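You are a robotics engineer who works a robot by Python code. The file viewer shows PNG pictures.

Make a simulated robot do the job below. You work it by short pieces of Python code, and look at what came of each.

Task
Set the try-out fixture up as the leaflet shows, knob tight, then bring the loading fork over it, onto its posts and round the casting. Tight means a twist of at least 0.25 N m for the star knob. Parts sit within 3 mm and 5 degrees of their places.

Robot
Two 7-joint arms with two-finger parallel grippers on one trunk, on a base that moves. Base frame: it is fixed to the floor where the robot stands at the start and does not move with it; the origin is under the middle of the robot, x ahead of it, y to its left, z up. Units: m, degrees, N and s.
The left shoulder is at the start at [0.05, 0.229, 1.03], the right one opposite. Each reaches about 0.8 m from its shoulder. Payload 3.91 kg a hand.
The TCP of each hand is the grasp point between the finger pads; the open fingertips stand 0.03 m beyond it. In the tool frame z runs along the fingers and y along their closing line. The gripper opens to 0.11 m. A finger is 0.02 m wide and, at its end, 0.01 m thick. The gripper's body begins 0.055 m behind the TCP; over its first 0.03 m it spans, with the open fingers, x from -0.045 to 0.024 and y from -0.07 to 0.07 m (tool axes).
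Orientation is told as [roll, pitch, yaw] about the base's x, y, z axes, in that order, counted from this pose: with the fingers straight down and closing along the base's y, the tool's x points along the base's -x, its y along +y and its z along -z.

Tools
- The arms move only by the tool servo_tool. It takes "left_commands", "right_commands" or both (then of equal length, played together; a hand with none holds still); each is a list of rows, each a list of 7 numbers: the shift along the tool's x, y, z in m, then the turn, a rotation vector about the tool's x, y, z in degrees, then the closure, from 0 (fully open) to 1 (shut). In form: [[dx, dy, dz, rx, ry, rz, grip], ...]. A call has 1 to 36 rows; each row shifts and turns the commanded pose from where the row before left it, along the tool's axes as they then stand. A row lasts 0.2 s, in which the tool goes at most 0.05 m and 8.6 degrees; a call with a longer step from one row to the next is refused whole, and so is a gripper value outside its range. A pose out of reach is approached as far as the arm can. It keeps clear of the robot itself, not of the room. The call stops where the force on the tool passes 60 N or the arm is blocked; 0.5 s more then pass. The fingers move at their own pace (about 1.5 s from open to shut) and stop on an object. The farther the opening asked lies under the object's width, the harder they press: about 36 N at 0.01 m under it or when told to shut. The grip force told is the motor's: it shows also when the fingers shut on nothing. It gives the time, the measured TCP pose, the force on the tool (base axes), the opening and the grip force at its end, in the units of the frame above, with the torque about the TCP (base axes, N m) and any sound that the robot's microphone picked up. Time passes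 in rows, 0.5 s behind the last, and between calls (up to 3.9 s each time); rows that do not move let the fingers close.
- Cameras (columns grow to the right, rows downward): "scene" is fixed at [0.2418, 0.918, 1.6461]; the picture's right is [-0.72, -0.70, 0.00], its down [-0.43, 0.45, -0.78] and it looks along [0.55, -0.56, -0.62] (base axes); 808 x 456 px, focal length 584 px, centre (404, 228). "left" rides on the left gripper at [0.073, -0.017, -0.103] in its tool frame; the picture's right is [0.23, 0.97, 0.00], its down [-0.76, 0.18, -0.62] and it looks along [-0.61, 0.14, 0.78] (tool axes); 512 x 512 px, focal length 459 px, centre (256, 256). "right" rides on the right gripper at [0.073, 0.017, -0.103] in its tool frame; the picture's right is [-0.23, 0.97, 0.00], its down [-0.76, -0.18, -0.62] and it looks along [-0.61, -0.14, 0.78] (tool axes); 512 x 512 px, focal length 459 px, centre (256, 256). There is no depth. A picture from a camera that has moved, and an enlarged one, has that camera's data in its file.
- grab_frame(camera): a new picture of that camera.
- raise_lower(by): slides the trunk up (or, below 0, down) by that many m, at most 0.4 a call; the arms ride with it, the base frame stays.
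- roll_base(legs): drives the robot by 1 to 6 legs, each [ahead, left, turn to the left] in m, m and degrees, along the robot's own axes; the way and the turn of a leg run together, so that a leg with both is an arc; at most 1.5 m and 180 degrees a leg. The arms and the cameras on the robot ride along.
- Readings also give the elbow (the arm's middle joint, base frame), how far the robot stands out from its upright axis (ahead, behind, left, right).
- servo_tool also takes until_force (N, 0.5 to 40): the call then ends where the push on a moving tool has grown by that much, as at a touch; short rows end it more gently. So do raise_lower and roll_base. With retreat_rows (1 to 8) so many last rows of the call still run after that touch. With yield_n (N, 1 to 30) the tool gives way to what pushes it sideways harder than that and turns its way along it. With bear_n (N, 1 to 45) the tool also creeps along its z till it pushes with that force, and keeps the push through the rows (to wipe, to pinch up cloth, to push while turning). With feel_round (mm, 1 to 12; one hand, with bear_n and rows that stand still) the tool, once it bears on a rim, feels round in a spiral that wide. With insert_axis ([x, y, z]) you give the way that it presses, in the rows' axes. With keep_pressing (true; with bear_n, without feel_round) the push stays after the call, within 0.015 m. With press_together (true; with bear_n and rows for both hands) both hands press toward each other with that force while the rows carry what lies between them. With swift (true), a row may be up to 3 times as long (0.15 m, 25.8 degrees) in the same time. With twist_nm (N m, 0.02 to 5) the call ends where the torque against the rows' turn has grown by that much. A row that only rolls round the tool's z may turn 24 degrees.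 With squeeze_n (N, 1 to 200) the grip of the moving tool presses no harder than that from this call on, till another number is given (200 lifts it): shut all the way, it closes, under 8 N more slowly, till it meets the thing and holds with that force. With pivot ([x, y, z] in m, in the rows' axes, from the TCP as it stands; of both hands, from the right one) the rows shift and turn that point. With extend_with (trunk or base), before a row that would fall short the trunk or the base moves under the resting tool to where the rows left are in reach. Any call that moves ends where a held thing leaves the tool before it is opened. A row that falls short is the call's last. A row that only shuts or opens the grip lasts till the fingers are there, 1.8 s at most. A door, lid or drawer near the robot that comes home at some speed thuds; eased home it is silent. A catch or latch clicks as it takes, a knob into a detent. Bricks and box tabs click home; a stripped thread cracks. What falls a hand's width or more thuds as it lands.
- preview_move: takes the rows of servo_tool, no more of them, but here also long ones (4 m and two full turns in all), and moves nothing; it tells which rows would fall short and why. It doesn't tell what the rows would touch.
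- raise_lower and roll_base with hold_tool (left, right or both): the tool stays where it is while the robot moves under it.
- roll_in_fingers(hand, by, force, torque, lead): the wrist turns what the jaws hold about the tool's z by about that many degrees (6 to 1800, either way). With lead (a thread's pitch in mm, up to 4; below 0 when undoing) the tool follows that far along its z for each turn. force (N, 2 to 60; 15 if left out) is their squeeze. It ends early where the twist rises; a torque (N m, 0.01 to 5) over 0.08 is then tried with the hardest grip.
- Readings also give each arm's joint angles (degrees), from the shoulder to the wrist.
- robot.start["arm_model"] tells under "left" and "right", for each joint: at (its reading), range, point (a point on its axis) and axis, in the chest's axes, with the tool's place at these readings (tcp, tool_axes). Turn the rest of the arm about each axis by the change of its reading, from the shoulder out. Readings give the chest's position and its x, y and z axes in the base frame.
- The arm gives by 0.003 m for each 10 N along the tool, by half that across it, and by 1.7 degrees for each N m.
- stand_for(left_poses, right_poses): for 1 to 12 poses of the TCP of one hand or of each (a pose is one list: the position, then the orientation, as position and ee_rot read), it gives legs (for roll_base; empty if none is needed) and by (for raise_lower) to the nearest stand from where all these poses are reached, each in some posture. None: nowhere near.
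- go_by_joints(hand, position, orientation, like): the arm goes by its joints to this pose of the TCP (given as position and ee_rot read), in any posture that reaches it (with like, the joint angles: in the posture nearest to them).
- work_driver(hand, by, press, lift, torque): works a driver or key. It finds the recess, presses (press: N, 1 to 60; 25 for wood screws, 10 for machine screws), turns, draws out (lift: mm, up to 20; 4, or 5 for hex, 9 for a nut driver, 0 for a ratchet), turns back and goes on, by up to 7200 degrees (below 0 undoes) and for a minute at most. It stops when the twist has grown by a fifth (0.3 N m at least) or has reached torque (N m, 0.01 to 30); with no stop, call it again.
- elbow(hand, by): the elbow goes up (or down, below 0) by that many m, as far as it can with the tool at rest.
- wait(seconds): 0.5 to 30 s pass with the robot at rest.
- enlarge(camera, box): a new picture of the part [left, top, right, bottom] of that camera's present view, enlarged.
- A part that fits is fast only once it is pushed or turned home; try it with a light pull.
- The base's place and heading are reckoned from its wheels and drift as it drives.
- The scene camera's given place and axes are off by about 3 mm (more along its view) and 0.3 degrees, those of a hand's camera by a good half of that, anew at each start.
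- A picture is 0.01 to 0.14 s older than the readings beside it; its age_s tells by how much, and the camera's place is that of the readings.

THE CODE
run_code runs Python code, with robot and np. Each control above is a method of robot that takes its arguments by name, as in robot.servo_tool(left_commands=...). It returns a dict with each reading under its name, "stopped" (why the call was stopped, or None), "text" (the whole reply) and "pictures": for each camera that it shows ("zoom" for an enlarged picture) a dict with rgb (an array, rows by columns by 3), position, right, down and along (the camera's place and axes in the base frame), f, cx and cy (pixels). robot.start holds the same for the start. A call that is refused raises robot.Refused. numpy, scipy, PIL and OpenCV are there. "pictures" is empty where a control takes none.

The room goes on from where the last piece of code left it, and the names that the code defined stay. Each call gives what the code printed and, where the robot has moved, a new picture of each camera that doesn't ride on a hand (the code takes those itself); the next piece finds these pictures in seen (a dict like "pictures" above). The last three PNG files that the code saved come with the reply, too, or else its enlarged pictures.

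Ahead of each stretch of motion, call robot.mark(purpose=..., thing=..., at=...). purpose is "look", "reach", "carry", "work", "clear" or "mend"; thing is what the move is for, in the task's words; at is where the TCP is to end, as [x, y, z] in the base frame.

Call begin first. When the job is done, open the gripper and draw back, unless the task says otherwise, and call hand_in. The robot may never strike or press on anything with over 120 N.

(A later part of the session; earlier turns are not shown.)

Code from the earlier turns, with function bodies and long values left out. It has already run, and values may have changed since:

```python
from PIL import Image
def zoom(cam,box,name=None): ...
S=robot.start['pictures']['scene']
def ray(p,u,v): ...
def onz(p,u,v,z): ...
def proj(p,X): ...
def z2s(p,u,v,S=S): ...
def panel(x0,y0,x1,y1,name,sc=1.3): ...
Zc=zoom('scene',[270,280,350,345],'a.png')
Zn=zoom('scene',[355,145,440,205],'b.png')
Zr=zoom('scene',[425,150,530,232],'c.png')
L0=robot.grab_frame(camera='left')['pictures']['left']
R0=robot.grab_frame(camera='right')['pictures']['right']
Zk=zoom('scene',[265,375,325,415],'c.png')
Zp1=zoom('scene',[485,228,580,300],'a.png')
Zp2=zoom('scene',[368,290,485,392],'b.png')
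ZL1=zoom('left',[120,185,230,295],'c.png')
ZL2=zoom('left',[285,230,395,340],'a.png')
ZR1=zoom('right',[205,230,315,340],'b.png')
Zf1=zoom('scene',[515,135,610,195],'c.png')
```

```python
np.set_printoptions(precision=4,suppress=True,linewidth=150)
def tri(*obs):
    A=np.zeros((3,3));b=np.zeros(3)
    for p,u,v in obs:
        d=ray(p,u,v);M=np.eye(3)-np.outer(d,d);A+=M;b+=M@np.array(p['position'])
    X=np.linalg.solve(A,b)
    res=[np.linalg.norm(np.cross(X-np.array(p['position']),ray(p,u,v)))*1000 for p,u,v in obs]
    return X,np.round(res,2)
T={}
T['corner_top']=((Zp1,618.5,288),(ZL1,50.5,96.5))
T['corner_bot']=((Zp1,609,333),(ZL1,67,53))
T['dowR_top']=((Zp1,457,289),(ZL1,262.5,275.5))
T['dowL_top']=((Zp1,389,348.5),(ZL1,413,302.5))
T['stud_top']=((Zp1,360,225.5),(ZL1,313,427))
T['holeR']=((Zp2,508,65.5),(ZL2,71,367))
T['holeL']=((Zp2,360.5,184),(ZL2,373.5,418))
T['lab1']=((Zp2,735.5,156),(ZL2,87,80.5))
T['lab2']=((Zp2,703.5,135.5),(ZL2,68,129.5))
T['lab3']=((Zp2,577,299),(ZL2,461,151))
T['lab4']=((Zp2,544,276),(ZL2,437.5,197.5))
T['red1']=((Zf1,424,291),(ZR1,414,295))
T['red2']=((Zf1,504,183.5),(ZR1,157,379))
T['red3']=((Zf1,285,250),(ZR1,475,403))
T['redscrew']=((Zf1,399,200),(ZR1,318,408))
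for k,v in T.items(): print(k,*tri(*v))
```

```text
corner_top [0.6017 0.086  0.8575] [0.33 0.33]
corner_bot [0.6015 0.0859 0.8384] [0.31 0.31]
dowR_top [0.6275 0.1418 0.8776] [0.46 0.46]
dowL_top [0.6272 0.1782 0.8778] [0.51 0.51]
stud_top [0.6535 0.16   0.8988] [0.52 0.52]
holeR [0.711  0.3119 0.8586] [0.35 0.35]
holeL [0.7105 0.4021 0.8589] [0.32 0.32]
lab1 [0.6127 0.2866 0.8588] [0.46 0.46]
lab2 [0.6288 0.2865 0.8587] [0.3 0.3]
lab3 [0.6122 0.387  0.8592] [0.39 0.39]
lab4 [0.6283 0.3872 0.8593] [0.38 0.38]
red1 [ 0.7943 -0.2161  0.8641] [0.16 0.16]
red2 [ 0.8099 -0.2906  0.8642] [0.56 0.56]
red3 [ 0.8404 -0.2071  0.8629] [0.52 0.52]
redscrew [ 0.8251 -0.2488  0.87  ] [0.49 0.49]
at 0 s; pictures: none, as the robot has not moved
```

```python
ZT=0.839
def height(p,uv,xy):
    d=ray(p,*uv);o=np.array(p['position']); t=np.dot(np.array(xy[:2])-o[:2],d[:2])/np.dot(d[:2],d[:2]); return o[2]+t*d[2]
for t,b in [((307,349),(308,421)),((178,284),(179,353)),((432,270),(434,344)),((481,293),(480,367)),((636,195),(634,268))]:
    B=onz(Zn,*b,ZT);print(B,height(Zn,t,B)-ZT)
zn=ZT+0.025
for n,uv in dict(t1=(307,349),t2=(178,284),t3=(432,270),b1=(481,293),b2=(636,195),b3=(418,91),b4=(259,185),h1=(225,277),h2=(309,321),h3=(324,264),s1a=(468,245),s1b=(497,260),s1c=(581,208),s1d=(552,193),s2a=(316,172),s2c=(428,135),s2d=(400,121),w1=(558,180),w2=(580,167),w3=(447,128),l1=(431,260),l2=(446,251),l3=(319,204)).items(): print(n,onz(Zn,*uv,zn))
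print('wall h',height(Zn,(579,121),onz(Zn,580,167,zn))-zn, height(Zn,(446,238),onz(Zn,446,251,zn))-zn)
print('rack')
for t,b in [((298,388),(296,436)),((184,327),(183,374)),((652,147),(646,191))]:
    B=onz(Zr,*b,ZT);print(B,height(Zr,t,B)-ZT)
print('plate')
for p,uv in [(Zp1,(180,48)),(Zp1,(618.5,288)),(Zp2,(174.5,167.5)),(Zp2,(498,411))]: print(onz(p,*uv,0.8585))
```

```text
[1.0546 0.1448 0.839 ] 0.027189718424324827
[1.1104 0.1475 0.839 ] 0.026282556090798104
[1.0558 0.0876 0.839 ] 0.028238530020951114
[1.0365 0.0866 0.839 ] 0.0281472334424564
[1.0393 0.0113 0.839 ] 0.028166654021814175
t1 [1.0567 0.1425 0.864 ]
t2 [1.1113 0.1457 0.864 ]
t3 [1.0596 0.0846 0.864 ]
b1 [1.0395 0.0831 0.864 ]
b2 [1.0426 0.0077 0.864 ]
b3 [1.1378 0.0112 0.864 ]
b4 [1.1343 0.0883 0.864 ]
h1 [1.1036 0.1328 0.864 ]
h2 [1.0672 0.1314 0.864 ]
h3 [1.0864 0.1059 0.864 ]
s1a [1.0613 0.0664 0.864 ]
s1b [1.0488 0.0662 0.864 ]
s1c [1.0501 0.0256 0.864 ]
s1d [1.0629 0.0257 0.864 ]
s2a [1.1266 0.07   0.864 ]
s2c [1.1162 0.0285 0.864 ]
s2d [1.1289 0.0288 0.864 ]
w1 [1.0668 0.0187 0.864 ]
w2 [1.067 0.008 0.864]
w3 [1.1147 0.0211 0.864 ]
l1 [1.0638 0.0807 0.864 ]
l2 [1.0639 0.0738 0.864 ]
l3 [1.1123 0.0827 0.864 ]
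wall h 0.017538849832227865 0.004922344897414277
rack
[0.8621 0.1061 0.839 ] 0.024134834425692975
[0.9215 0.107  0.839 ] 0.023890397258579554
[ 0.8631 -0.1346  0.839 ] 0.023108020274372643
plate
[0.7715 0.0866 0.8585]
[0.6016 0.0867 0.8585]
[0.7704 0.447  0.8585]
[0.6009 0.4461 0.8585]
at 0 s; pictures: none, as the robot has not moved
```

```python
for n,uv in dict(tabFR=(691,202),tabBR=(459,106),tabBL=(40,322),tabF=(470,440),tabL=(130,455),leaf1=(163,354),leaf2=(352,251)).items(): print(n,onz(S,*uv,ZT))
print('knob',onz(Zk,404,191,ZT+0.025))
print('cast',onz(Zc,398,105,ZT+0.085), onz(Zc,420,430,ZT))
zr=ZT+0.024
for n,uv in dict(p1=(290,322),p2=(383,260),k1a=(509,224),k1b=(525,212),k1c=(434,189),k2a=(580,176),k2b=(595,165),k2c=(505,143)).items(): print(n,onz(Zr,*uv,zr))
print(height(Zr,(302,127),onz(Zr,290,322,zr))-zr,height(Zr,(305,92),onz(Zr,290,322,zr))-zr)
print(height(Zr,(521,169),onz(Zr,517,218,zr))-zr)
Zf=zoom('scene',[425,110,610,200],'a.png')
zoom('scene',[560,200,808,456],'b.png')
for pose in [[1.085,0.05,0.87,0,0,90],[1.085,0.05,0.87,0,0,0],[1.085,0.05,0.87,0,0,-90]]:
    print(robot.stand_for(left_poses=[pose])['text'])
    print(robot.stand_for(right_poses=[pose])['text'])
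```

```text
tabFR [ 0.5331 -0.352   0.839 ]
tabBR [ 1.2417 -0.3509  0.839 ]
tabBL [1.2375 0.857  0.839 ]
tabF [0.5153 0.4916 0.839 ]
tabL [0.8636 0.8638 0.839 ]
leaf1 [1.0051 0.7357 0.839 ]
leaf2 [0.9738 0.3214 0.839 ]
knob [0.7602 0.6326 0.864 ]
cast [0.8628 0.5143 0.924 ] [0.8404 0.536  0.839 ]
p1 [0.8932 0.075  0.863 ]
p2 [0.8934 0.0148 0.863 ]
k1a [ 0.8717 -0.0427  0.863 ]
k1b [ 0.8723 -0.0545  0.863 ]
k1c [ 0.9107 -0.0414  0.863 ]
k2a [ 0.8718 -0.093   0.863 ]
k2b [ 0.8722 -0.1045  0.863 ]
k2c [ 0.9106 -0.0912  0.863 ]
0.09378007714387515 0.10976305612007065
0.024749757739967015
legs: None
by: None
legs: None
by: None
legs: None
by: None
legs: None
by: None
legs: None
by: None
legs: None
by: None
at 0 s; pictures: scene, a.png, b.png
```

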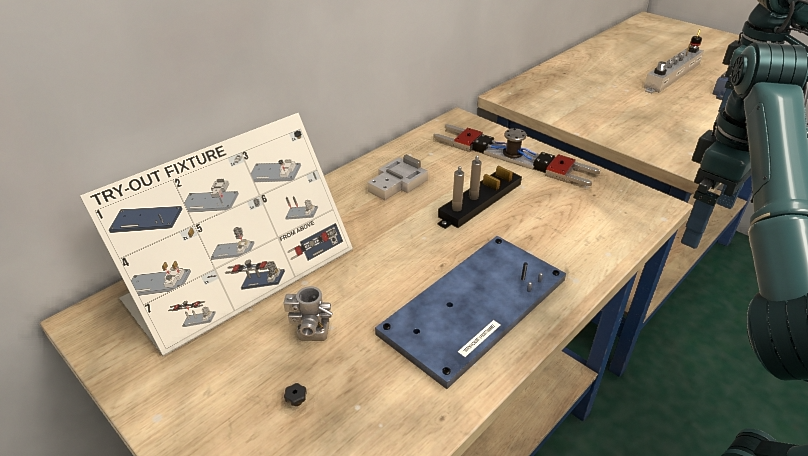

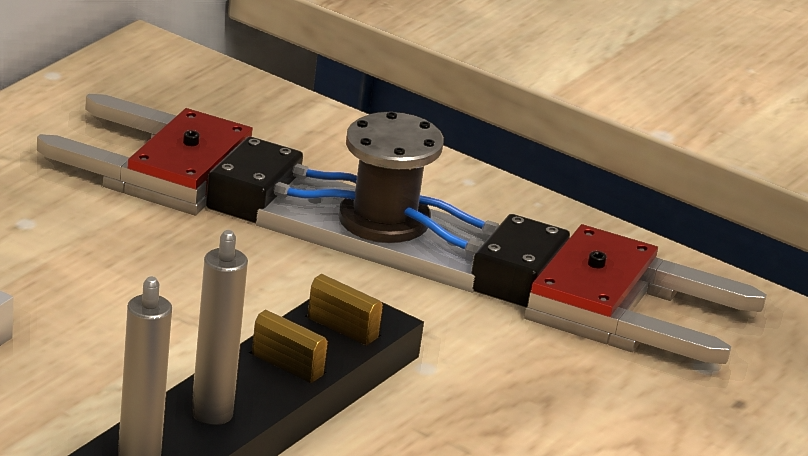

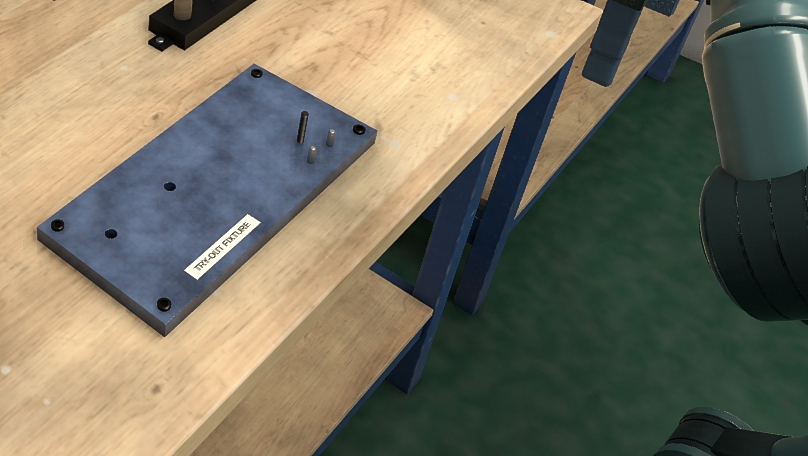

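```python
for x in [0.7,0.8,0.85,0.9,0.95,1.0,1.05]:
    r=robot.stand_for(left_poses=[[x,0.05,0.87,0,0,0]]); print(x,r['text'].replace('\n',' '))
for pitch in [-15,-30,-45,-60]:
    r=robot.stand_for(left_poses=[[1.085,0.05,0.87,0,pitch,0]]); print(pitch,r['text'].replace('\n',' '))
for z in [0,0.1,0.2,0.3]: print(z,onz(S,725,455,z),onz(S,745,431,z))
print('leg',onz(S,586,419,0), 'shelf', tri((S,597,373),(L0,27,0)))
zoom('scene',[690,390,808,456],'a.png')
```

```text
0.7 legs: [[0.225, 0.0, 0.0]] by: 0.0
0.8 legs: [[0.225, -0.075, 0.0], [0.0, 0.0, -15.0]] by: 0.0
0.85 legs: [[0.225, 0.0, 0.0], [0.0, 0.0, -30.0]] by: 0.0
0.9 legs: [[0.225, 0.0, 0.0], [0.0, 0.0, -60.0]] by: 0.0
0.95 legs: [[0.225, 0.0, 0.0], [0.0, 0.0, -60.0]] by: 0.0
1.0 legs: [[0.225, 0.0, 0.0], [0.0, 0.0, -60.0]] by: 0.0
1.05 legs: None by: None
-15 legs: None by: None
-30 legs: [[0.225, 0.0, 0.0], [0.0, 0.0, -60.0]] by: 0.0
-45 legs: [[0.225, 0.0, 0.0], [0.0, 0.0, -60.0]] by: 0.0
-60 legs: [[0.225, 0.0, 0.0], [0.0, 0.0, -60.0]] by: 0.0
0 [ 0.2109 -0.4525  0.    ] [ 0.1973 -0.5794  0.    ]
0.1 [ 0.2128 -0.3692  0.1   ] [ 0.2    -0.4884  0.1   ]
0.2 [ 0.2147 -0.286   0.2   ] [ 0.2027 -0.3975  0.2   ]
0.3 [ 0.2166 -0.2027  0.3   ] [ 0.2054 -0.3065  0.3   ]
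leg [ 0.5794 -0.2688  0.    ] shelf (array([ 0.5834, -0.2515,  0.2438]), array([3.05, 3.05]))
at 0 s; pictures: scene, a.png
```

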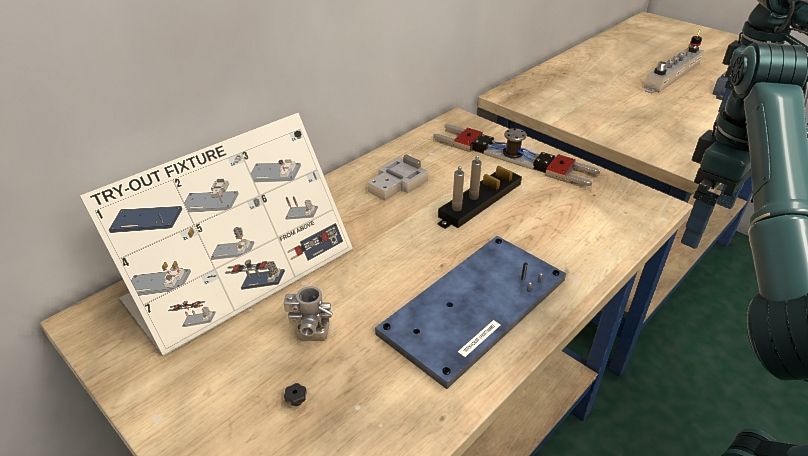

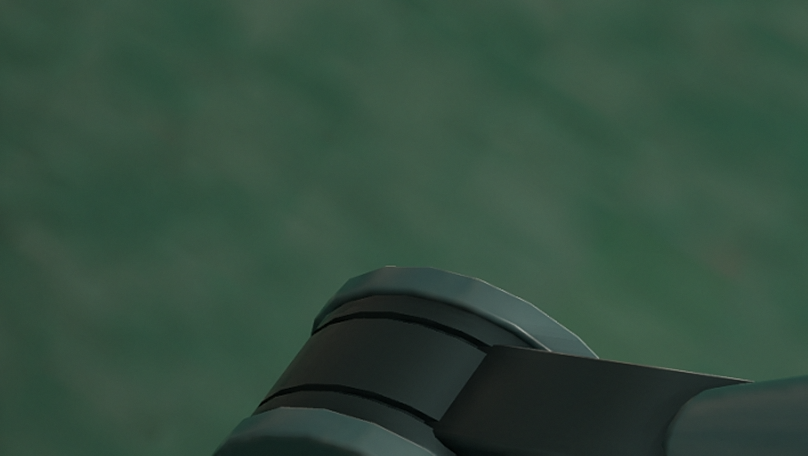

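```python
from scipy.spatial.transform import Rotation as Rot
from scipy.optimize import least_squares
AM=robot.start['arm_model']
R0t=np.diag([-1.,1,-1])
def Rof(rpy): return Rot.from_euler('xyz',rpy,degrees=True).as_matrix()@R0t
def rpyof(R): return Rot.from_matrix(R@R0t.T).as_euler('xyz',degrees=True)
def fk(hand,q,full=False):
    m=AM[hand];R=np.eye(3);t=np.zeros(3);pts=[]
    for i in range(7):
        p=np.array(m['point'][i]);a=np.array(m['axis'][i]);a=a/np.linalg.norm(a)
        pts.append(R@p+t)
        Ri=Rot.from_rotvec(a*np.radians(q[i]-m['at'][i])).as_matrix()
        t=R@(p-Ri@p)+t;R=R@Ri
    P=R@np.array(m['tcp'])+t;Rt=R@np.array(m['tool_axes']).T
    return (P,Rt,pts) if full else (P,Rt)
for e in [2,10,20,30,45,60,90,120,144]:
    q=np.array(AM['left']['at']);q[3]=e;P,R,pts=fk('left',q,True);print(e,np.linalg.norm(pts[5]-pts[1]))
P,R,pts=fk('left',[0,0,0,2,0,0,0],True);print(P,R,np.array(pts))
for pose in [[0.9,1.3,0.87,0,0,0],[1.1,1.2,0.87,0,0,0],[1.02,0.05,0.87,0,0,-90],[1.04,0.05,0.87,0,0,-90],[1.06,0.05,0.87,0,0,-90],[1.04,0.2,0.87,0,0,-90],[1.06,0.3,0.87,0,0,-90]]:
    print(pose,robot.stand_for(left_poses=[pose])['text'].replace('\n',' '),'|',robot.stand_for(right_poses=[pose])['text'].replace('\n',' '))
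```

```text
2 0.6105341608410507
10 0.6110941765409291
20 0.607609718948887
30 0.5995022659269819
45 0.5788175802557806
60 0.5482325122284909
90 0.4596177650406613
120 0.33970932158760564
144 0.226714023463688
[ 0.0672  0.2289 -0.8003] [[-0.9994  0.      0.0348]
 [ 0.      1.     -0.    ]
 [-0.0348 -0.     -0.9994]] [[ 0.05    0.1646  0.    ]
 [ 0.05    0.229   0.    ]
 [ 0.05    0.229  -0.093 ]
 [ 0.07    0.2289 -0.31  ]
 [ 0.0534  0.2289 -0.4066]
 [ 0.0605  0.229  -0.6104]
 [ 0.0625  0.2289 -0.6654]]
[0.9, 1.3, 0.87, 0, 0, 0] legs: [[0.375, 1.125, 0.0]] by: 0.0 | legs: [[0.6, 1.125, 0.0]] by: 0.0
[1.1, 1.2, 0.87, 0, 0, 0] legs: [[0.6, 1.125, 0.0]] by: 0.0 | legs: [[0.675, 1.125, 0.0]] by: 0.0
[1.02, 0.05, 0.87, 0, 0, -90] legs: [[0.225, 0.0, 0.0], [0.0, 0.0, -60.0]] by: 0.0 | legs: [[0.225, 0.075, 0.0], [0.0, 0.0, 60.0]] by: 0.0
[1.04, 0.05, 0.87, 0, 0, -90] legs: None by: None | legs: None by: None
[1.06, 0.05, 0.87, 0, 0, -90] legs: None by: None | legs: None by: None
[1.04, 0.2, 0.87, 0, 0, -90] legs: None by: None | legs: None by: None
[1.06, 0.3, 0.87, 0, 0, -90] legs: None by: None | legs: None by: None
at 0 s; pictures: scene
```

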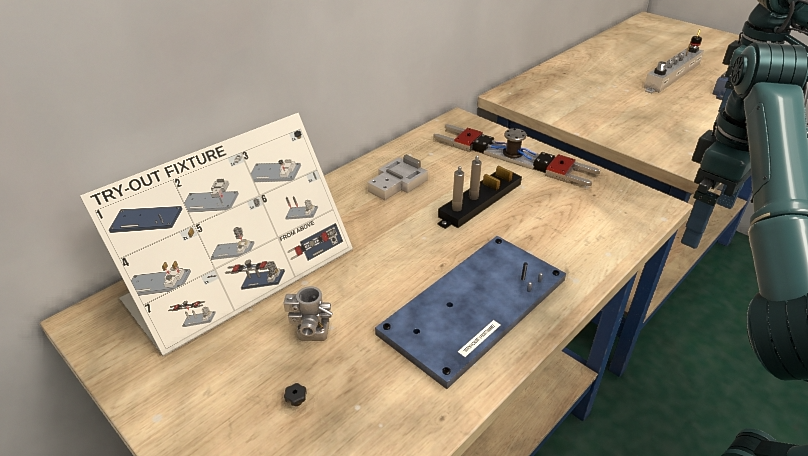

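```python
def Rz(a): return Rot.from_euler('z',a,degrees=True).as_matrix()
def ik(hand,P,R,q0,w=0.002):
    rg=np.array(AM[hand]['range']);q0=np.clip(np.array(q0,float),rg[:,0]+1e-3,rg[:,1]-1e-3)
    def f(q):
        p,r=fk(hand,q);return np.r_[(p-P)*1000,Rot.from_matrix(r@R.T).as_rotvec()*300,w*(q-q0)]
    s=least_squares(f,q0,bounds=(rg[:,0],rg[:,1]),max_nfev=60)
    return s.x,np.linalg.norm(s.fun[:6])
def tochest(P,R,stand):
    x,y,h,z=stand;M=Rz(h).T;return M@(np.array(P)-[x,y,z]),M@R
def track(hand,q,stand,P0,R0,P1,R1,n=10):
    rv=Rot.from_matrix(R1@R0.T).as_rotvec();worst=0
    for t in np.linspace(0,1,n+1)[1:]:
        q,e=ik(hand,*tochest(np.array(P0)*(1-t)+np.array(P1)*t,Rot.from_rotvec(rv*t).as_matrix()@R0,stand),q,w=0.02);worst=max(worst,e)
    return q,worst
def elb(hand,q,stand):
    x,y,h,z=stand;return Rz(h)@fk(hand,q,True)[2][3]+[x,y,z]
q=np.array(AM['left']['at'])
stA=(0.265,0.04,-75,1.08)
p,r=fk('left',q);P0=Rz(-75)@p+[0.265,0.04,1.08];R0=Rz(-75)@r;print(P0)
for P,yaw in [([0.95,0.0,1.05],-88),([1.075,0.07,0.97],-88),([1.086,0.07,0.872],-88)]:
    q,e=track('left',q,stA,P0,R0,P,Rof([0,0,yaw]));P0,R0=P,Rof([0,0,yaw]);print(P,q.round(0),round(e,1),elb('left',q,stA))
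qA=q.copy()
stB=(0.24,0.05,-35,1.2)
p,r=fk('left',q);P0=Rz(-35)@p+[0.24,0.05,1.2];R0=Rz(-35)@r;print(P0)
for nm,P,yaw in [('nest',[0.69,0.16,0.90],0),('knob',[0.76,0.633,0.88],0),('stud',[0.6535,0.16,0.93],0),('key',[0.891,-0.098,0.90],0),('slot',[0.711,0.127,0.92],0),('cast',[0.863,0.514,0.93],45),('cast',[0.711,0.16,0.98],0),('post',[0.893,0.075,0.96],0),('hole',[0.711,0.402,0.96],0)]:
    q,e=track('left',q,stB,P0,R0,P,Rof([0,0,yaw]));P0,R0=P,Rof([0,0,yaw]);print(nm,P,q.round(0),round(e,1),elb('left',q,stB))
```

```text
[ 0.531  -0.2807  1.2312]
[0.95, 0.0, 1.05] [ 170.   89. -146.   93.  -91.  115. -172.] 189.7 [0.8033 0.1125 1.094 ]
[1.075, 0.07, 0.97] [ -38.  125.  -75.   43. -155.  -78.  -99.] 200.6 [0.7819 0.0206 1.205 ]
[1.086, 0.07, 0.872] [ -51.  116.  -60.   40. -155.  -70.  -98.] 0.0 [0.8012 0.0274 1.1485]
[0.8496 0.6007 0.992 ]
nest [0.69, 0.16, 0.9] [-40. 139.  -7. 128. -89.  25. -92.] 32.1 [0.666  0.2843 1.3626]
knob [0.76, 0.633, 0.88] [  80.  115. -113.   79.  -90.   57. -172.] 80.5 [0.484  0.5109 1.2122]
stud [0.6535, 0.16, 0.93] [  86.   89. -105.  137. -105.   77.  -95.] 52.3 [0.6101 0.4484 1.1928]
key [0.891, -0.098, 0.9] [  82.   24.  -97.   45.  -88.   77. -124.] 0.0 [0.7102 0.133  1.1556]
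slot [0.711, 0.127, 0.92] [  85.   79. -103.  124. -101.   76.  -99.] 0.0 [0.6485 0.4104 1.1882]
cast [0.863, 0.514, 0.93] [  87.   97. -105.   59.  -80.   75. -139.] 0.0 [0.575  0.4735 1.1958]
cast [0.711, 0.16, 0.98] [  89.   88.  -95.  128.  -94.   85. -105.] 0.0 [0.6157 0.4437 1.1975]
post [0.893, 0.075, 0.96] [  87.   57.  -95.   77.  -90.   83. -125.] 0.0 [0.7066 0.3076 1.1886]
hole [0.711, 0.402, 0.96] [  85.  124.  -97.  116.  -92.   78. -153.] 0.0 [0.4405 0.5181 1.211 ]
at 0 s; pictures: none, as the robot has not moved
```

```python
zoom('scene',[640,60,808,260],'a.png')
q=np.array(AM['right']['at'])
def seq(q,stand,items,P0=None,R0=None):
    x,y,h,z=stand
    p,r=fk('right',q);P0=Rz(h)@p+[x,y,z];y0=rpyof(Rz(h)@r)[2] if R0 is None else R0
    print('from',P0,y0)
    for nm,P,yaw in items:
        worst=0
        for t in np.linspace(0,1,13)[1:]:
            q,e=ik('right',*tochest(np.array(P0)*(1-t)+np.array(P)*t,Rof([0,0,y0+(yaw-y0)*t]),stand),q,w=0.02);worst=max(worst,e)
        P0,y0=P,yaw
        print(nm,P,yaw,q.round(0),round(worst,1),elb('right',q,stand))
    return q
q=seq(q,(0.262,0.08,75,1.10),[('via',[0.72,0.33,1.10],10),('via',[0.98,0.12,1.02],-70),('pre',[1.08,0.07,0.95],-88),('nest',[1.086,0.07,0.874],-88),('up',[1.07,0.07,0.93],-88),('up',[0.98,0.1,1.0],-80)])
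q=seq(q,(0.185,0.2,75,1.2),[('nest',[0.69,0.16,0.90],0),('knob',[0.76,0.633,0.88],0),('stud',[0.6535,0.16,0.93],-90),('key',[0.891,-0.098,0.90],-90),('slot',[0.711,0.127,0.92],-90),('cast',[0.863,0.514,0.93],-130),('cast',[0.711,0.16,0.98],-270),('post',[0.893,0.075,0.96],-180),('hole',[0.711,0.402,0.96],-180)])
q=seq(q,(0.22,0.0,75,1.2),[('fork',[0.955,-0.22,0.872],-169),('up',[0.93,-0.2,1.04],-169),('pl',[0.711,0.357,1.04],-90),('pl',[0.711,0.357,0.985],-90)],R0=-180)
```

```text
from [0.5692 0.4909 1.2443] 74.94842522445101
via [0.72, 0.33, 1.1] 10 [ 144.   73. -116.  108.  -68.  110.  -80.] 0.0 [0.7962 0.0606 1.18  ]
via [0.98, 0.12, 1.02] -70 [ 88. 106. -68.  78. -94. 110. -63.] 59.6 [ 0.7721 -0.0732  1.1104]
pre [1.08, 0.07, 0.95] -88 [ 84.  95. -74.  41. -97.  97. -71.] 0.0 [ 0.7943 -0.0178  1.1061]
nest [1.086, 0.07, 0.874] -88 [ 77.  93. -90.  37. -79.  83. -73.] 0.0 [ 0.7974 -0.0069  1.0989]
up [1.07, 0.07, 0.93] -88 [ 81.  98. -79.  48. -90.  92. -68.] 0.0 [ 0.7886 -0.0354  1.1079]
up [0.98, 0.1, 1.0] -80 [ 83. 110. -70.  80. -90. 104. -55.] 0.0 [ 0.7608 -0.0927  1.1174]
from [0.903 0.22  1.1  ] -79.99998755518125
nest [0.69, 0.16, 0.9] 0 [  85.  140. -114.  130. -105.   67. -113.] 0.0 [ 0.5645 -0.0853  1.2106]
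knob [0.76, 0.633, 0.88] 0 [  84.   44. -109.   47.  -77.   70. -103.] 0.0 [0.6754 0.3618 1.1688]
stud [0.6535, 0.16, 0.93] -90 [  86.  147. -110.  139. -105.   73.  -21.] 0.0 [ 0.5332 -0.0996  1.2125]
key [0.891, -0.098, 0.9] -90 [  92.  131. -115.   53.  -76.   70.  -94.] 0.0 [ 0.609  -0.0564  1.186 ]
slot [0.711, 0.127, 0.92] -90 [  75.  143. -108.  126.  -96.   62.  -32.] 0.0 [ 0.5546 -0.0851  1.2549]
cast [0.863, 0.514, 0.93] -130 [ 83.  66. -96.  57. -86.  78.  15.] 0.0 [0.722  0.2553 1.1799]
cast [0.711, 0.16, 0.98] -270 [ 83. 143. -95. 130. -92.  79. 152.] 0.0 [ 0.5535 -0.0897  1.2271]
post [0.893, 0.075, 0.96] -180 [ 88. 128. -99.  81. -87.  79.  28.] 0.0 [ 0.6228 -0.0455  1.2036]
hole [0.711, 0.402, 0.96] -180 [ 87.  94. -97. 114. -94.  81.  95.] 0.0 [0.7183 0.1052 1.1978]
from [0.746 0.202 0.96 ] -180
fork [0.955, -0.22, 0.872] -169 [  99.  124. -120.   55.  -81.   69.   -5.] 0.0 [ 0.673  -0.2288  1.1662]
up [0.93, -0.2, 1.04] -169 [ 77. 133. -87.  73. -80.  87.   4.] 0.0 [ 0.6355 -0.2593  1.2441]
pl [0.711, 0.357, 1.04] -90 [ 80.  64. -72.  93. -94. 100.  12.] 0.0 [0.755  0.0637 1.1804]
pl [0.711, 0.357, 0.985] -90 [ 75.  65. -74.  93. -96.  92.  12.] 0.0 [0.7547 0.0596 1.1653]
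at 0 s; pictures: a.png
```

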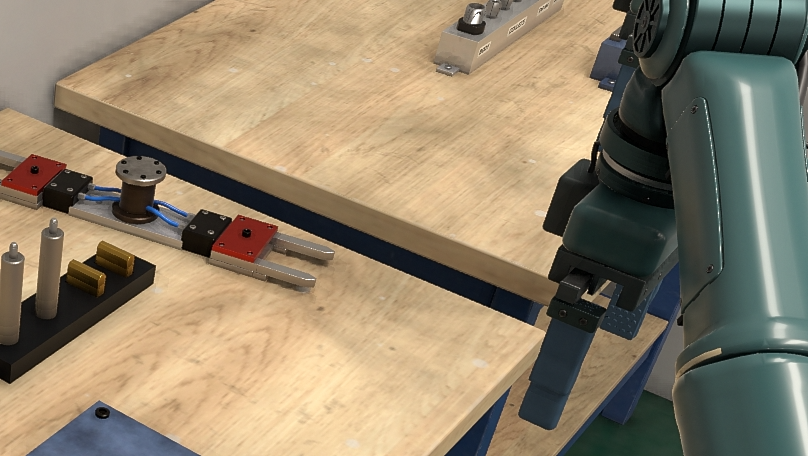

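```python
from scipy.interpolate import CubicSpline, PchipInterpolator
ST={}
def upd(r,show=True):
    ST.update({k:v for k,v in r.items() if k not in('pictures','text')})
    if show:
        print('t',r.get('time'),'stop',r.get('stopped'),'P',r.get('right_position'),'rot',r.get('right_ee_rot'),'F',r.get('right_wrist_force'),'M',r.get('right_torque'),'w',r.get('right_gripper_width'),'g',r.get('right_grasp_force'))
        print('  q',r.get('right_joint angles'),'elb',r.get('right_elbow'),'base',r.get('robot x, y, heading'),'chest',r.get('chest position'))
    return r
def arc(D,th):
    h=ST['robot x, y, heading'][2];d=Rz(-h-th/2)@np.r_[D,0]
    k=1 if abs(th)<1e-6 else np.radians(th/2)/np.sin(np.radians(th/2))
    return [float(d[0]*k),float(d[1]*k),float(th)]
upd(robot.start,False)
robot.mark(purpose='reach',thing='nest block of the try-out fixture',at=[1.086,0.07,0.874])
r=upd(robot.raise_lower(by=0.12))
leg=arc([0.225,0.08],72);print(leg)
r=upd(robot.roll_base(legs=[leg]));print(r['text'])
```

```text
t 2.0 stop None P [0.4767, -0.1907, 1.2935] rot [0.0, 0.1, -0.1] F [0.4, 0.2, -0.2] M [-0.01, 0.02, -0.03] w 0.1101 g 0.1
  q [134.1, 26.0, -102.0, 62.3, -57.7, 115.0, -140.5] elb [0.2608, -0.3464, 1.3434] base [0.0009, -0.0019, -0.1] chest [-0.0002, 0.0007, 1.1489]
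[0.24497250969145773, -0.07175971995961007, 72.0]
t 5.5 stop None P [0.5699, 0.449, 1.2947] rot [-0.1, -0.1, 69.1] F [-0.9, -0.9, -0.4] M [0.01, -0.02, 0.0] w 0.1101 g 0.0
  q [134.2, 25.9, -101.9, 62.1, -57.6, 115.1, -140.6] elb [0.6361, 0.1903, 1.3491] base [0.2178, 0.0723, 69.0] chest [0.2214, 0.0726, 1.1498]
time: 5.5
left_position: [0.1945, 0.4873, 1.3013]
left_ee_rot: [-0.1, 0.0, 69.1]
left_wrist_force: [0.1, -0.4, 0.8]
left_torque: [0.01, -0.02, 0.02]
left_gripper_width: 0.11
left_grasp_force: 0.1
left_joint angles: [139.9, 34.9, -95.6, 84.9, -49.1, 115.2, -122.5]
left_elbow: [-0.0644, 0.4211, 1.3514]
right_position: [0.5699, 0.449, 1.2947]
right_ee_rot: [-0.1, -0.1, 69.1]
right_wrist_force: [-0.9, -0.9, -0.4]
right_torque: [0.01, -0.02, 0.0]
right_gripper_width: 0.1101
right_grasp_force: 0.0
right_joint angles: [134.2, 25.9, -101.9, 62.1, -57.6, 115.1, -140.6]
right_elbow: [0.6361, 0.1903, 1.3491]
trunk travel left (down, up): [-0.37, 0.133]
robot x, y, heading: [0.2178, 0.0723, 69.0]
stands out: [0.524, 0.295, 0.455, 0.415]
chest position: [0.2214, 0.0726, 1.1498]
chest axes: [[0.3573, 0.934, 0.0004], [-0.934, 0.3573, -0.0001], [-0.0003, -0.0003, 1.0]]
at 6 s; pictures: scene
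```

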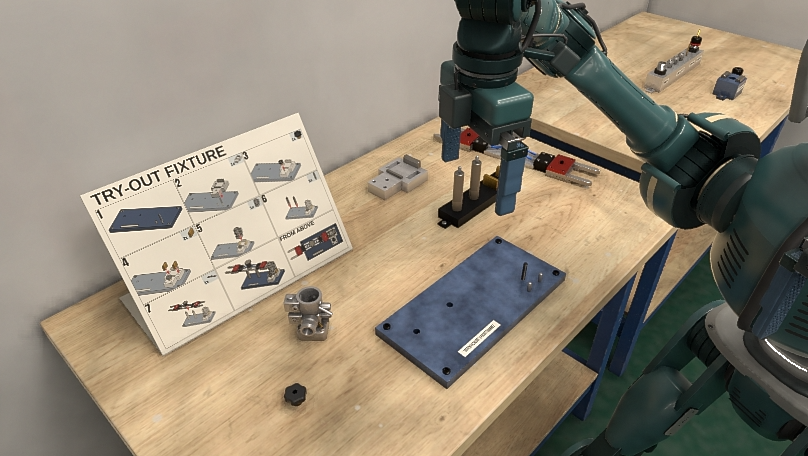

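```python
Zb=zoom('scene',[500,290,808,456],'a.png')
zoom('scene',[420,0,660,220],'b.png')
Rp=robot.grab_frame(camera='right')['pictures']['right'];Image.fromarray(Rp['rgb']).resize((1024,1024)).save('c.png')
for x in [1.02,1.04,1.06,1.086]:
    print(x,robot.stand_for(right_poses=[[x,0.07,0.874,0,0,-88]])['text'].replace('\n',' '))
```

```text
1.02 legs: [[0.075, 0.0, 0.0]] by: -0.1
1.04 legs: [[0.075, 0.0, 0.0]] by: -0.1
1.06 legs: None by: None
1.086 legs: None by: None
at 6 s; pictures: scene, a.png, b.png, c.png
```

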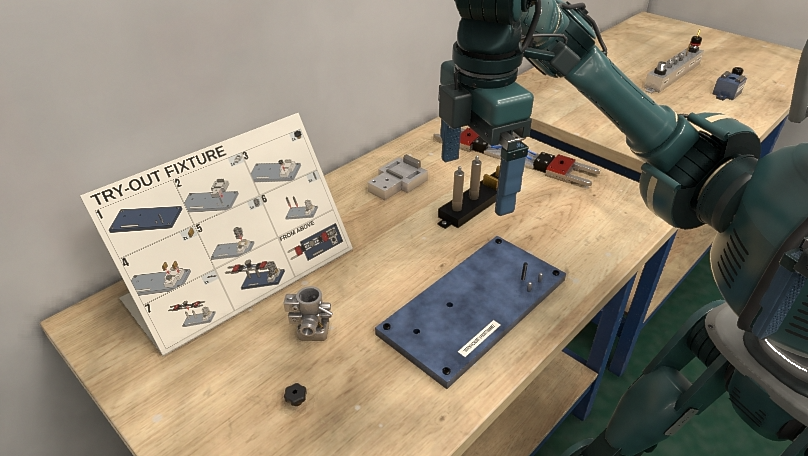

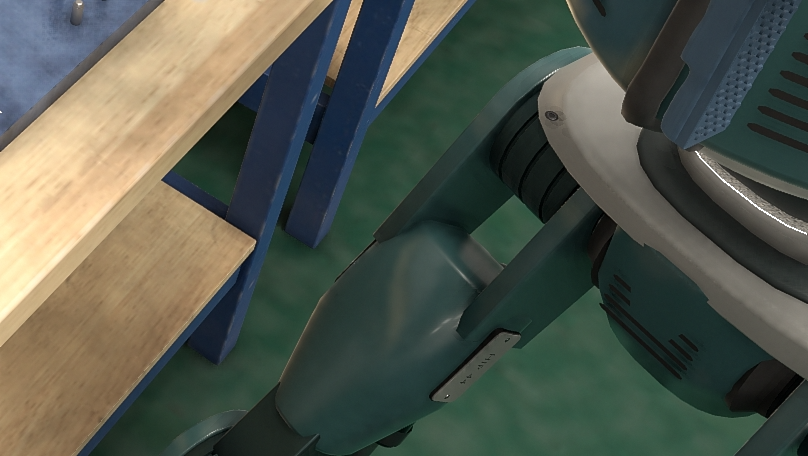

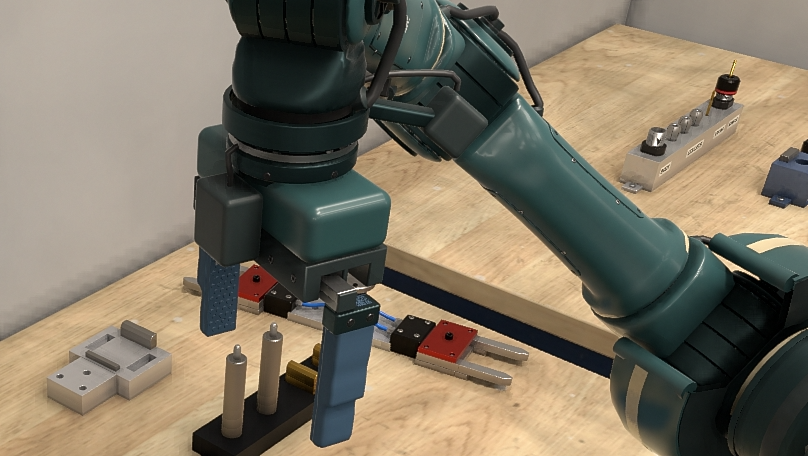

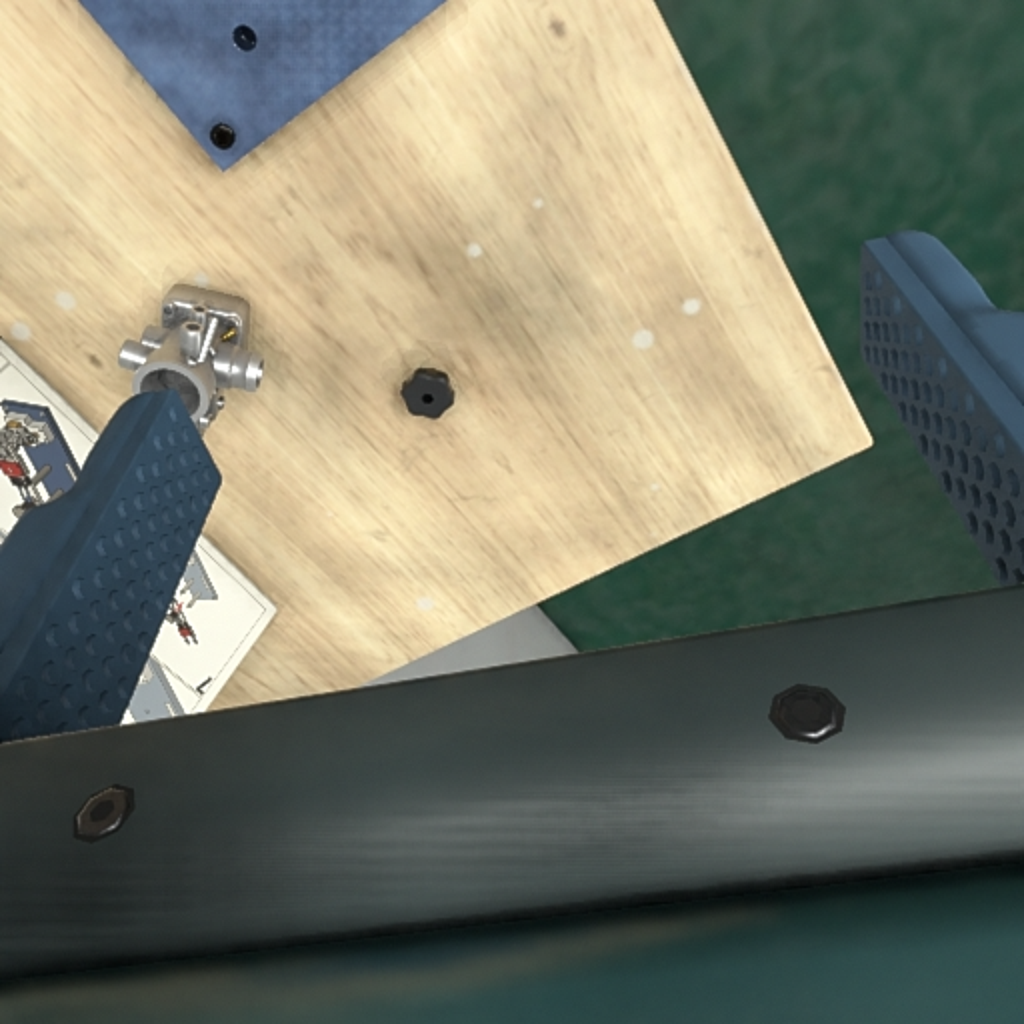

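```python
bx,by,bh=ST['robot x, y, heading']
for x in [1.045,1.055,1.07]:
  for y in [-0.1,-0.03,0.05,0.12,0.2,0.3]:
    r=robot.stand_for(right_poses=[[x,y,0.874,0,0,-88]])
    if r['legs']:
        l=r['legs'];d=Rz(bh)@[l[0][0],l[0][1],0];print(x,y,l,r['by'],'->',(bx+d[0]).round(3),(by+d[1]).round(3))
for nm,uv in dict(round=(168,456),roundtop=(240,411),knee=(278,390),thigh=(330,290),hip=(560,52),bump=(412,432)).items():
    for z in [0.1,0.3,0.5,0.7,0.85]:
        X=onz(Zb,*uv,z);print(nm,z,X[:2],(Rz(-bh)@(X-[bx,by,0]))[:2])
```

```text
1.045 -0.1 [[-0.15, -0.075, 0.0]] -0.1 -> 0.234 -0.095
1.045 -0.03 [[-0.15, -0.075, 0.0], [0.0, 0.0, 15.0]] -0.1 -> 0.234 -0.095
1.045 0.05 [[0.075, 0.0, 0.0]] -0.1 -> 0.245 0.142
1.045 0.12 [[0.075, 0.0, 0.0]] -0.1 -> 0.245 0.142
1.045 0.2 [[0.075, 0.0, 0.0]] -0.1 -> 0.245 0.142
1.045 0.3 [[0.3, 0.075, 0.0]] -0.1 -> 0.255 0.379
1.055 0.05 [[0.075, 0.0, 0.0]] -0.1 -> 0.245 0.142
1.055 0.12 [[0.075, 0.0, 0.0]] -0.1 -> 0.245 0.142
1.055 0.2 [[0.075, 0.0, 0.0], [0.0, 0.0, 15.0]] -0.1 -> 0.245 0.142
1.055 0.3 [[0.3, 0.075, 0.0]] -0.1 -> 0.255 0.379
round 0.1 [ 0.5413 -0.0464] [ 0.0051 -0.3445]
round 0.3 [0.5025 0.0784] [ 0.1077 -0.2636]
round 0.5 [0.4638 0.2031] [ 0.2103 -0.1828]
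round 0.7 [0.4251 0.3279] [ 0.3129 -0.1019]
round 0.85 [0.396  0.4214] [ 0.3898 -0.0412]
roundtop 0.1 [ 0.513  -0.1492] [-0.101  -0.3549]
roundtop 0.3 [ 0.4779 -0.0111] [ 0.0153 -0.2727]
roundtop 0.5 [0.4428 0.1269] [ 0.1316 -0.1905]
roundtop 0.7 [0.4077 0.265 ] [ 0.2479 -0.1083]
roundtop 0.85 [0.3814 0.3685] [ 0.3352 -0.0466]
knee 0.1 [ 0.4957 -0.2024] [-0.1569 -0.3579]
knee 0.3 [ 0.4629 -0.0575] [-0.0334 -0.2753]
knee 0.5 [0.43   0.0874] [ 0.0902 -0.1927]
knee 0.7 [0.3972 0.2324] [ 0.2137 -0.1101]
knee 0.85 [0.3725 0.3411] [ 0.3064 -0.0481]
thigh 0.1 [ 0.5182 -0.3671] [-0.3026 -0.438 ]
thigh 0.3 [ 0.4825 -0.2009] [-0.1602 -0.345 ]
thigh 0.5 [ 0.4467 -0.0346] [-0.0178 -0.252 ]
thigh 0.7 [0.411  0.1316] [ 0.1246 -0.1591]
thigh 0.85 [0.3841 0.2563] [ 0.2314 -0.0894]
hip 0.1 [ 0.4781 -0.9564] [-0.8671 -0.6116]
hip 0.3 [ 0.4475 -0.7139] [-0.6517 -0.4962]
hip 0.5 [ 0.4169 -0.4715] [-0.4363 -0.3808]
hip 0.7 [ 0.3864 -0.229 ] [-0.2209 -0.2654]
hip 0.85 [ 0.3635 -0.0471] [-0.0593 -0.1788]
bump 0.1 [ 0.3637 -0.2583] [-0.2564 -0.2547]
bump 0.3 [ 0.3479 -0.1062] [-0.12   -0.1855]
bump 0.5 [0.3322 0.046 ] [ 0.0164 -0.1162]
bump 0.7 [0.3164 0.1982] [ 0.1529 -0.0469]
bump 0.85 [0.3046 0.3123] [0.2552 0.005 ]
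at 6 s; pictures: scene
```

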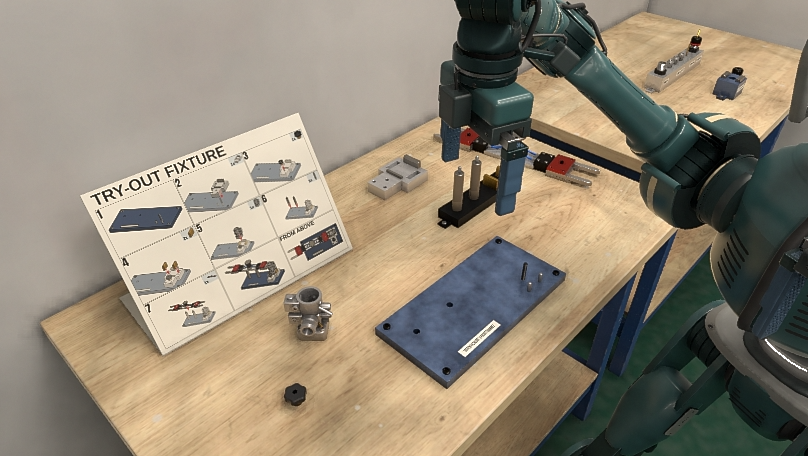

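```python
Za=zoom('right',[70,0,170,100],'a.png')
Zca=zoom('right',[45,130,145,230],'b.png')
Zka=zoom('right',[175,160,255,240],'c.png')
print(onz(Rp,225/2,171/2,0.8585),onz(Rp,245/2,38/2,0.8585),onz(Rp,427/2,399/2,0.864),onz(Rp,873/2,441/2,0.839))
```

```text
[0.7638 0.441  0.8585] [0.7044 0.3968 0.8585] [0.7585 0.6271 0.864 ] [0.5201 0.8514 0.839 ]
at 6 s; pictures: a.png, b.png, c.png
```

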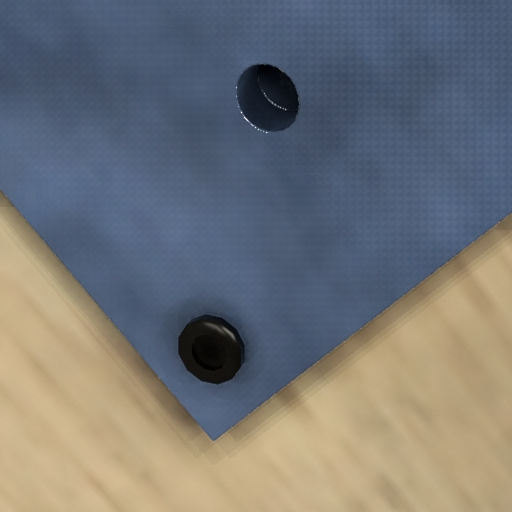

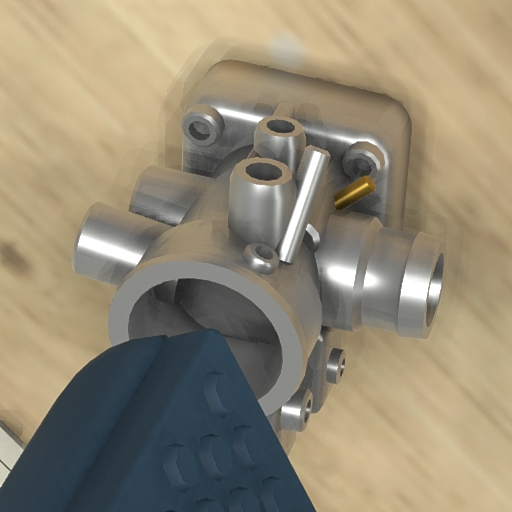

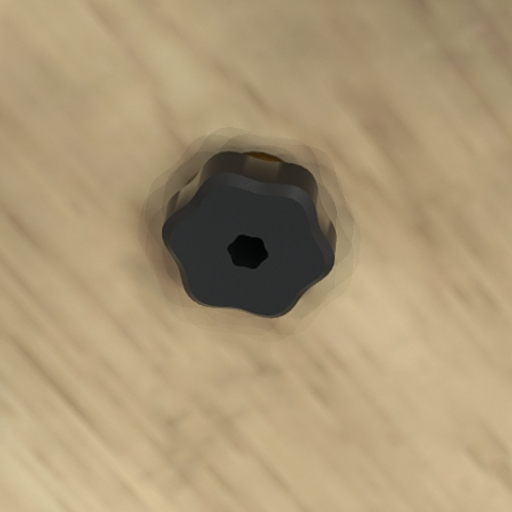

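```python
leg=arc([0.036,0.0],6.5);print(leg)
r=upd(robot.roll_base(legs=[leg]))
def cur(): return np.array(ST['right_position'],float),Rof(ST['right_ee_rot'])
def rows_from(poses,grips,start=None):
    P,R=start or cur();rows=[]
    for (P1,R1),g in zip(poses,grips):
        rows.append([*map(float,R.T@(np.array(P1)-P)),*map(float,Rot.from_matrix(R.T@R1).as_rotvec(degrees=True)),float(g)]);P,R=np.array(P1),R1
    return rows
def plan(wps,g0,g1=None,vmax=0.042,wmax=8.0,start=None,yaw0=None,nmin=2,gspan=(0,1)):
    """wps: list of (P,[roll,pitch,yaw]) with unwrapped yaw; smooth path with soft start and end"""
    P,R=start or cur();e=rpyof(R)
    y=wps[0][1][2] if yaw0 is None else yaw0
    e[2]+=360*np.round((y-e[2])/360)
    K=np.array([np.r_[P,e]]+[np.r_[p,o] for p,o in wps])
    cost=lambda A:np.maximum(np.linalg.norm(np.diff(A[:,:3],axis=0),axis=1)/vmax,np.linalg.norm(np.diff(A[:,3:],axis=0),axis=1)/wmax)+1e-9
    s=np.r_[0,np.cumsum(cost(K))]
    D=PchipInterpolator(s,K)(np.linspace(0,s[-1],600)) if len(K)>2 else K[0]+np.linspace(0,1,600)[:,None]*(K[1]-K[0])
    c=np.r_[0,np.cumsum(cost(D))];L=c[-1]
    for n in range(nmin,80):
        v=np.minimum(1,np.minimum(np.arange(1,n+1)/2.0,np.arange(n,0,-1)/3.0))
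        if v.sum()>=L: break
    t=np.cumsum(v)/v.sum()*L
    Q=np.array([np.interp(t,c,D[:,i]) for i in range(6)]).T
    g1=g0 if g1 is None else g1
    gs=np.interp(np.arange(1,n+1)/n,gspan,[g0,g1])
    return rows_from([(q[:3],Rof(q[3:])) for q in Q],gs,(P,R))
def G(w): return 1-w/0.11
rows=plan([([0.72,0.28,1.16],[0,0,15]),([0.93,0.12,1.06],[0,0,-55]),([1.06,0.075,0.96],[0,0,-88])],0,yaw0=75)
print(len(rows));print(robot.preview_move(right_commands=rows)['text'])
```

```text
[0.010981002419635512, -0.03430464181498877, 6.5]
t 6.7 stop None P [0.5596, 0.4865, 1.2937] rot [0.0, -0.1, 75.5] F [-0.3, -0.4, -0.2] M [-0.01, 0.02, -0.03] w 0.1101 g 0.2
  q [134.2, 25.9, -101.9, 62.1, -57.6, 115.1, -140.6] elb [0.657, 0.235, 1.3443] base [0.2547, 0.0752, 75.5] chest [0.2555, 0.0721, 1.1497]
23
right hand would fall short: row 9, 10, 11, 12, 13, 14 (row 9: joint 1, 6 at its end (1 is at the shoulder); short by 0.009 m and 2.0 degrees; another posture of the arm reaches the last pose; with extend_with the robot looks for a place from which the rows are in reach)
at 7 s; pictures: scene
```

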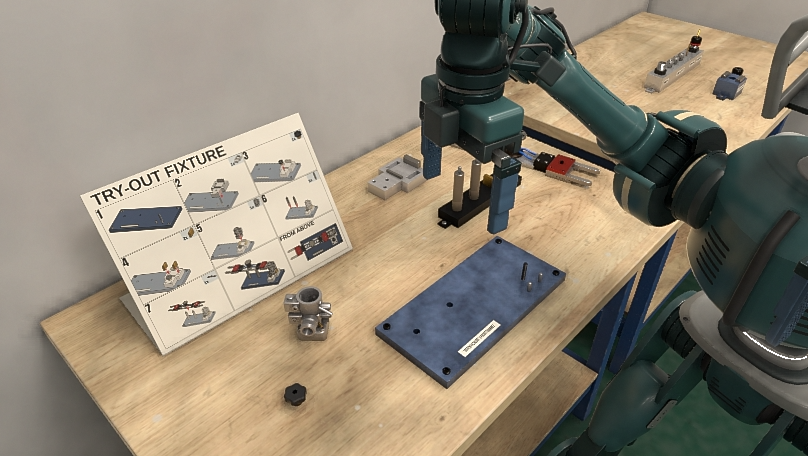

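```python
def pv(rows):
    t=robot.preview_move(right_commands=rows)['text'];print(len(rows),t);return t
for wps in [
 [([0.69,0.38,1.08],[0,0,25]),([0.88,0.19,1.03],[0,0,-40]),([1.06,0.085,0.95],[0,0,-88])],
 [([0.72,0.42,1.10],[0,0,25]),([0.90,0.19,1.03],[0,0,-40]),([1.06,0.085,0.95],[0,0,-88])],
 [([0.69,0.38,1.08],[0,0,25]),([0.88,0.19,1.03],[0,0,-40]),([1.06,0.085,0.95],[0,0,-88]),([1.08,0.064,0.874],[0,0,-88])]]:
    rows=plan(wps,0,yaw0=75);pv(rows)
```

```text
23 every row is in reach
23 every row is in reach
26 every row is in reach
at 7 s; pictures: scene
```

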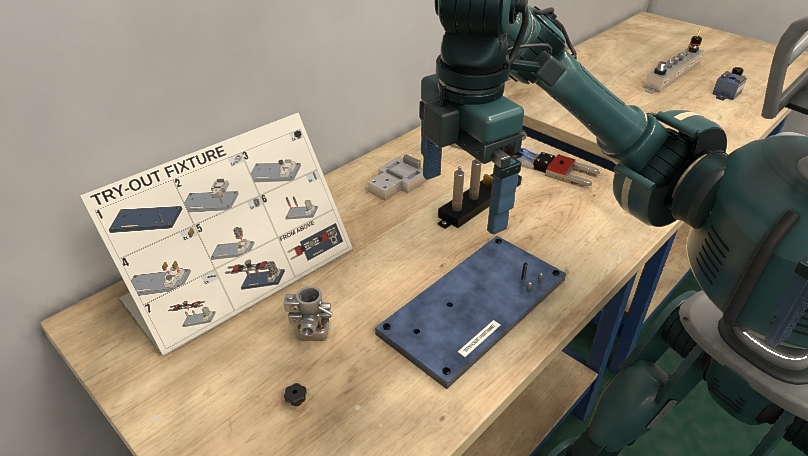

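```python
def go(rows,**k):
    r=robot.servo_tool(right_commands=rows,**k);upd(r)
    t=r['text']
    extra=[l for l in t.split('\n') if not l.startswith(('time','left_','right_','trunk','robot x','stands','chest'))]
    if extra: print('  >>',extra)
    return r
def snap(name=None,cam='right'):
    p=robot.grab_frame(camera=cam)['pictures'][cam]
    if name: Image.fromarray(p['rgb']).resize((1024,1024),Image.LANCZOS).save(name)
    p['tcp']=cur()
    return p
robot.mark(purpose='reach',thing='nest block of the try-out fixture',at=[1.08,0.064,0.874])
rows=plan([([0.69,0.38,1.08],[0,0,25]),([0.88,0.19,1.035],[0,0,-40]),([1.068,0.10,0.95],[0,0,-88])],0,yaw0=75)
r=go(rows)
N1=snap('a.png')
```

```text
t 11.7 stop None P [1.0673, 0.0996, 0.9515] rot [-0.2, -0.2, -87.9] F [0.0, -0.8, 0.3] M [-0.03, -0.01, 0.01] w 0.1101 g 0.0
  q [99.2, 94.2, -100.0, 45.0, -90.0, 89.3, -65.7] elb [0.7894, -0.0162, 1.1434] base [0.2549, 0.0752, 75.5] chest [0.2557, 0.0721, 1.1502]
  >> ["right joints allow a turn about the tool's z of: [230.0, -100.0]"]
at 12 s; pictures: scene, a.png
```

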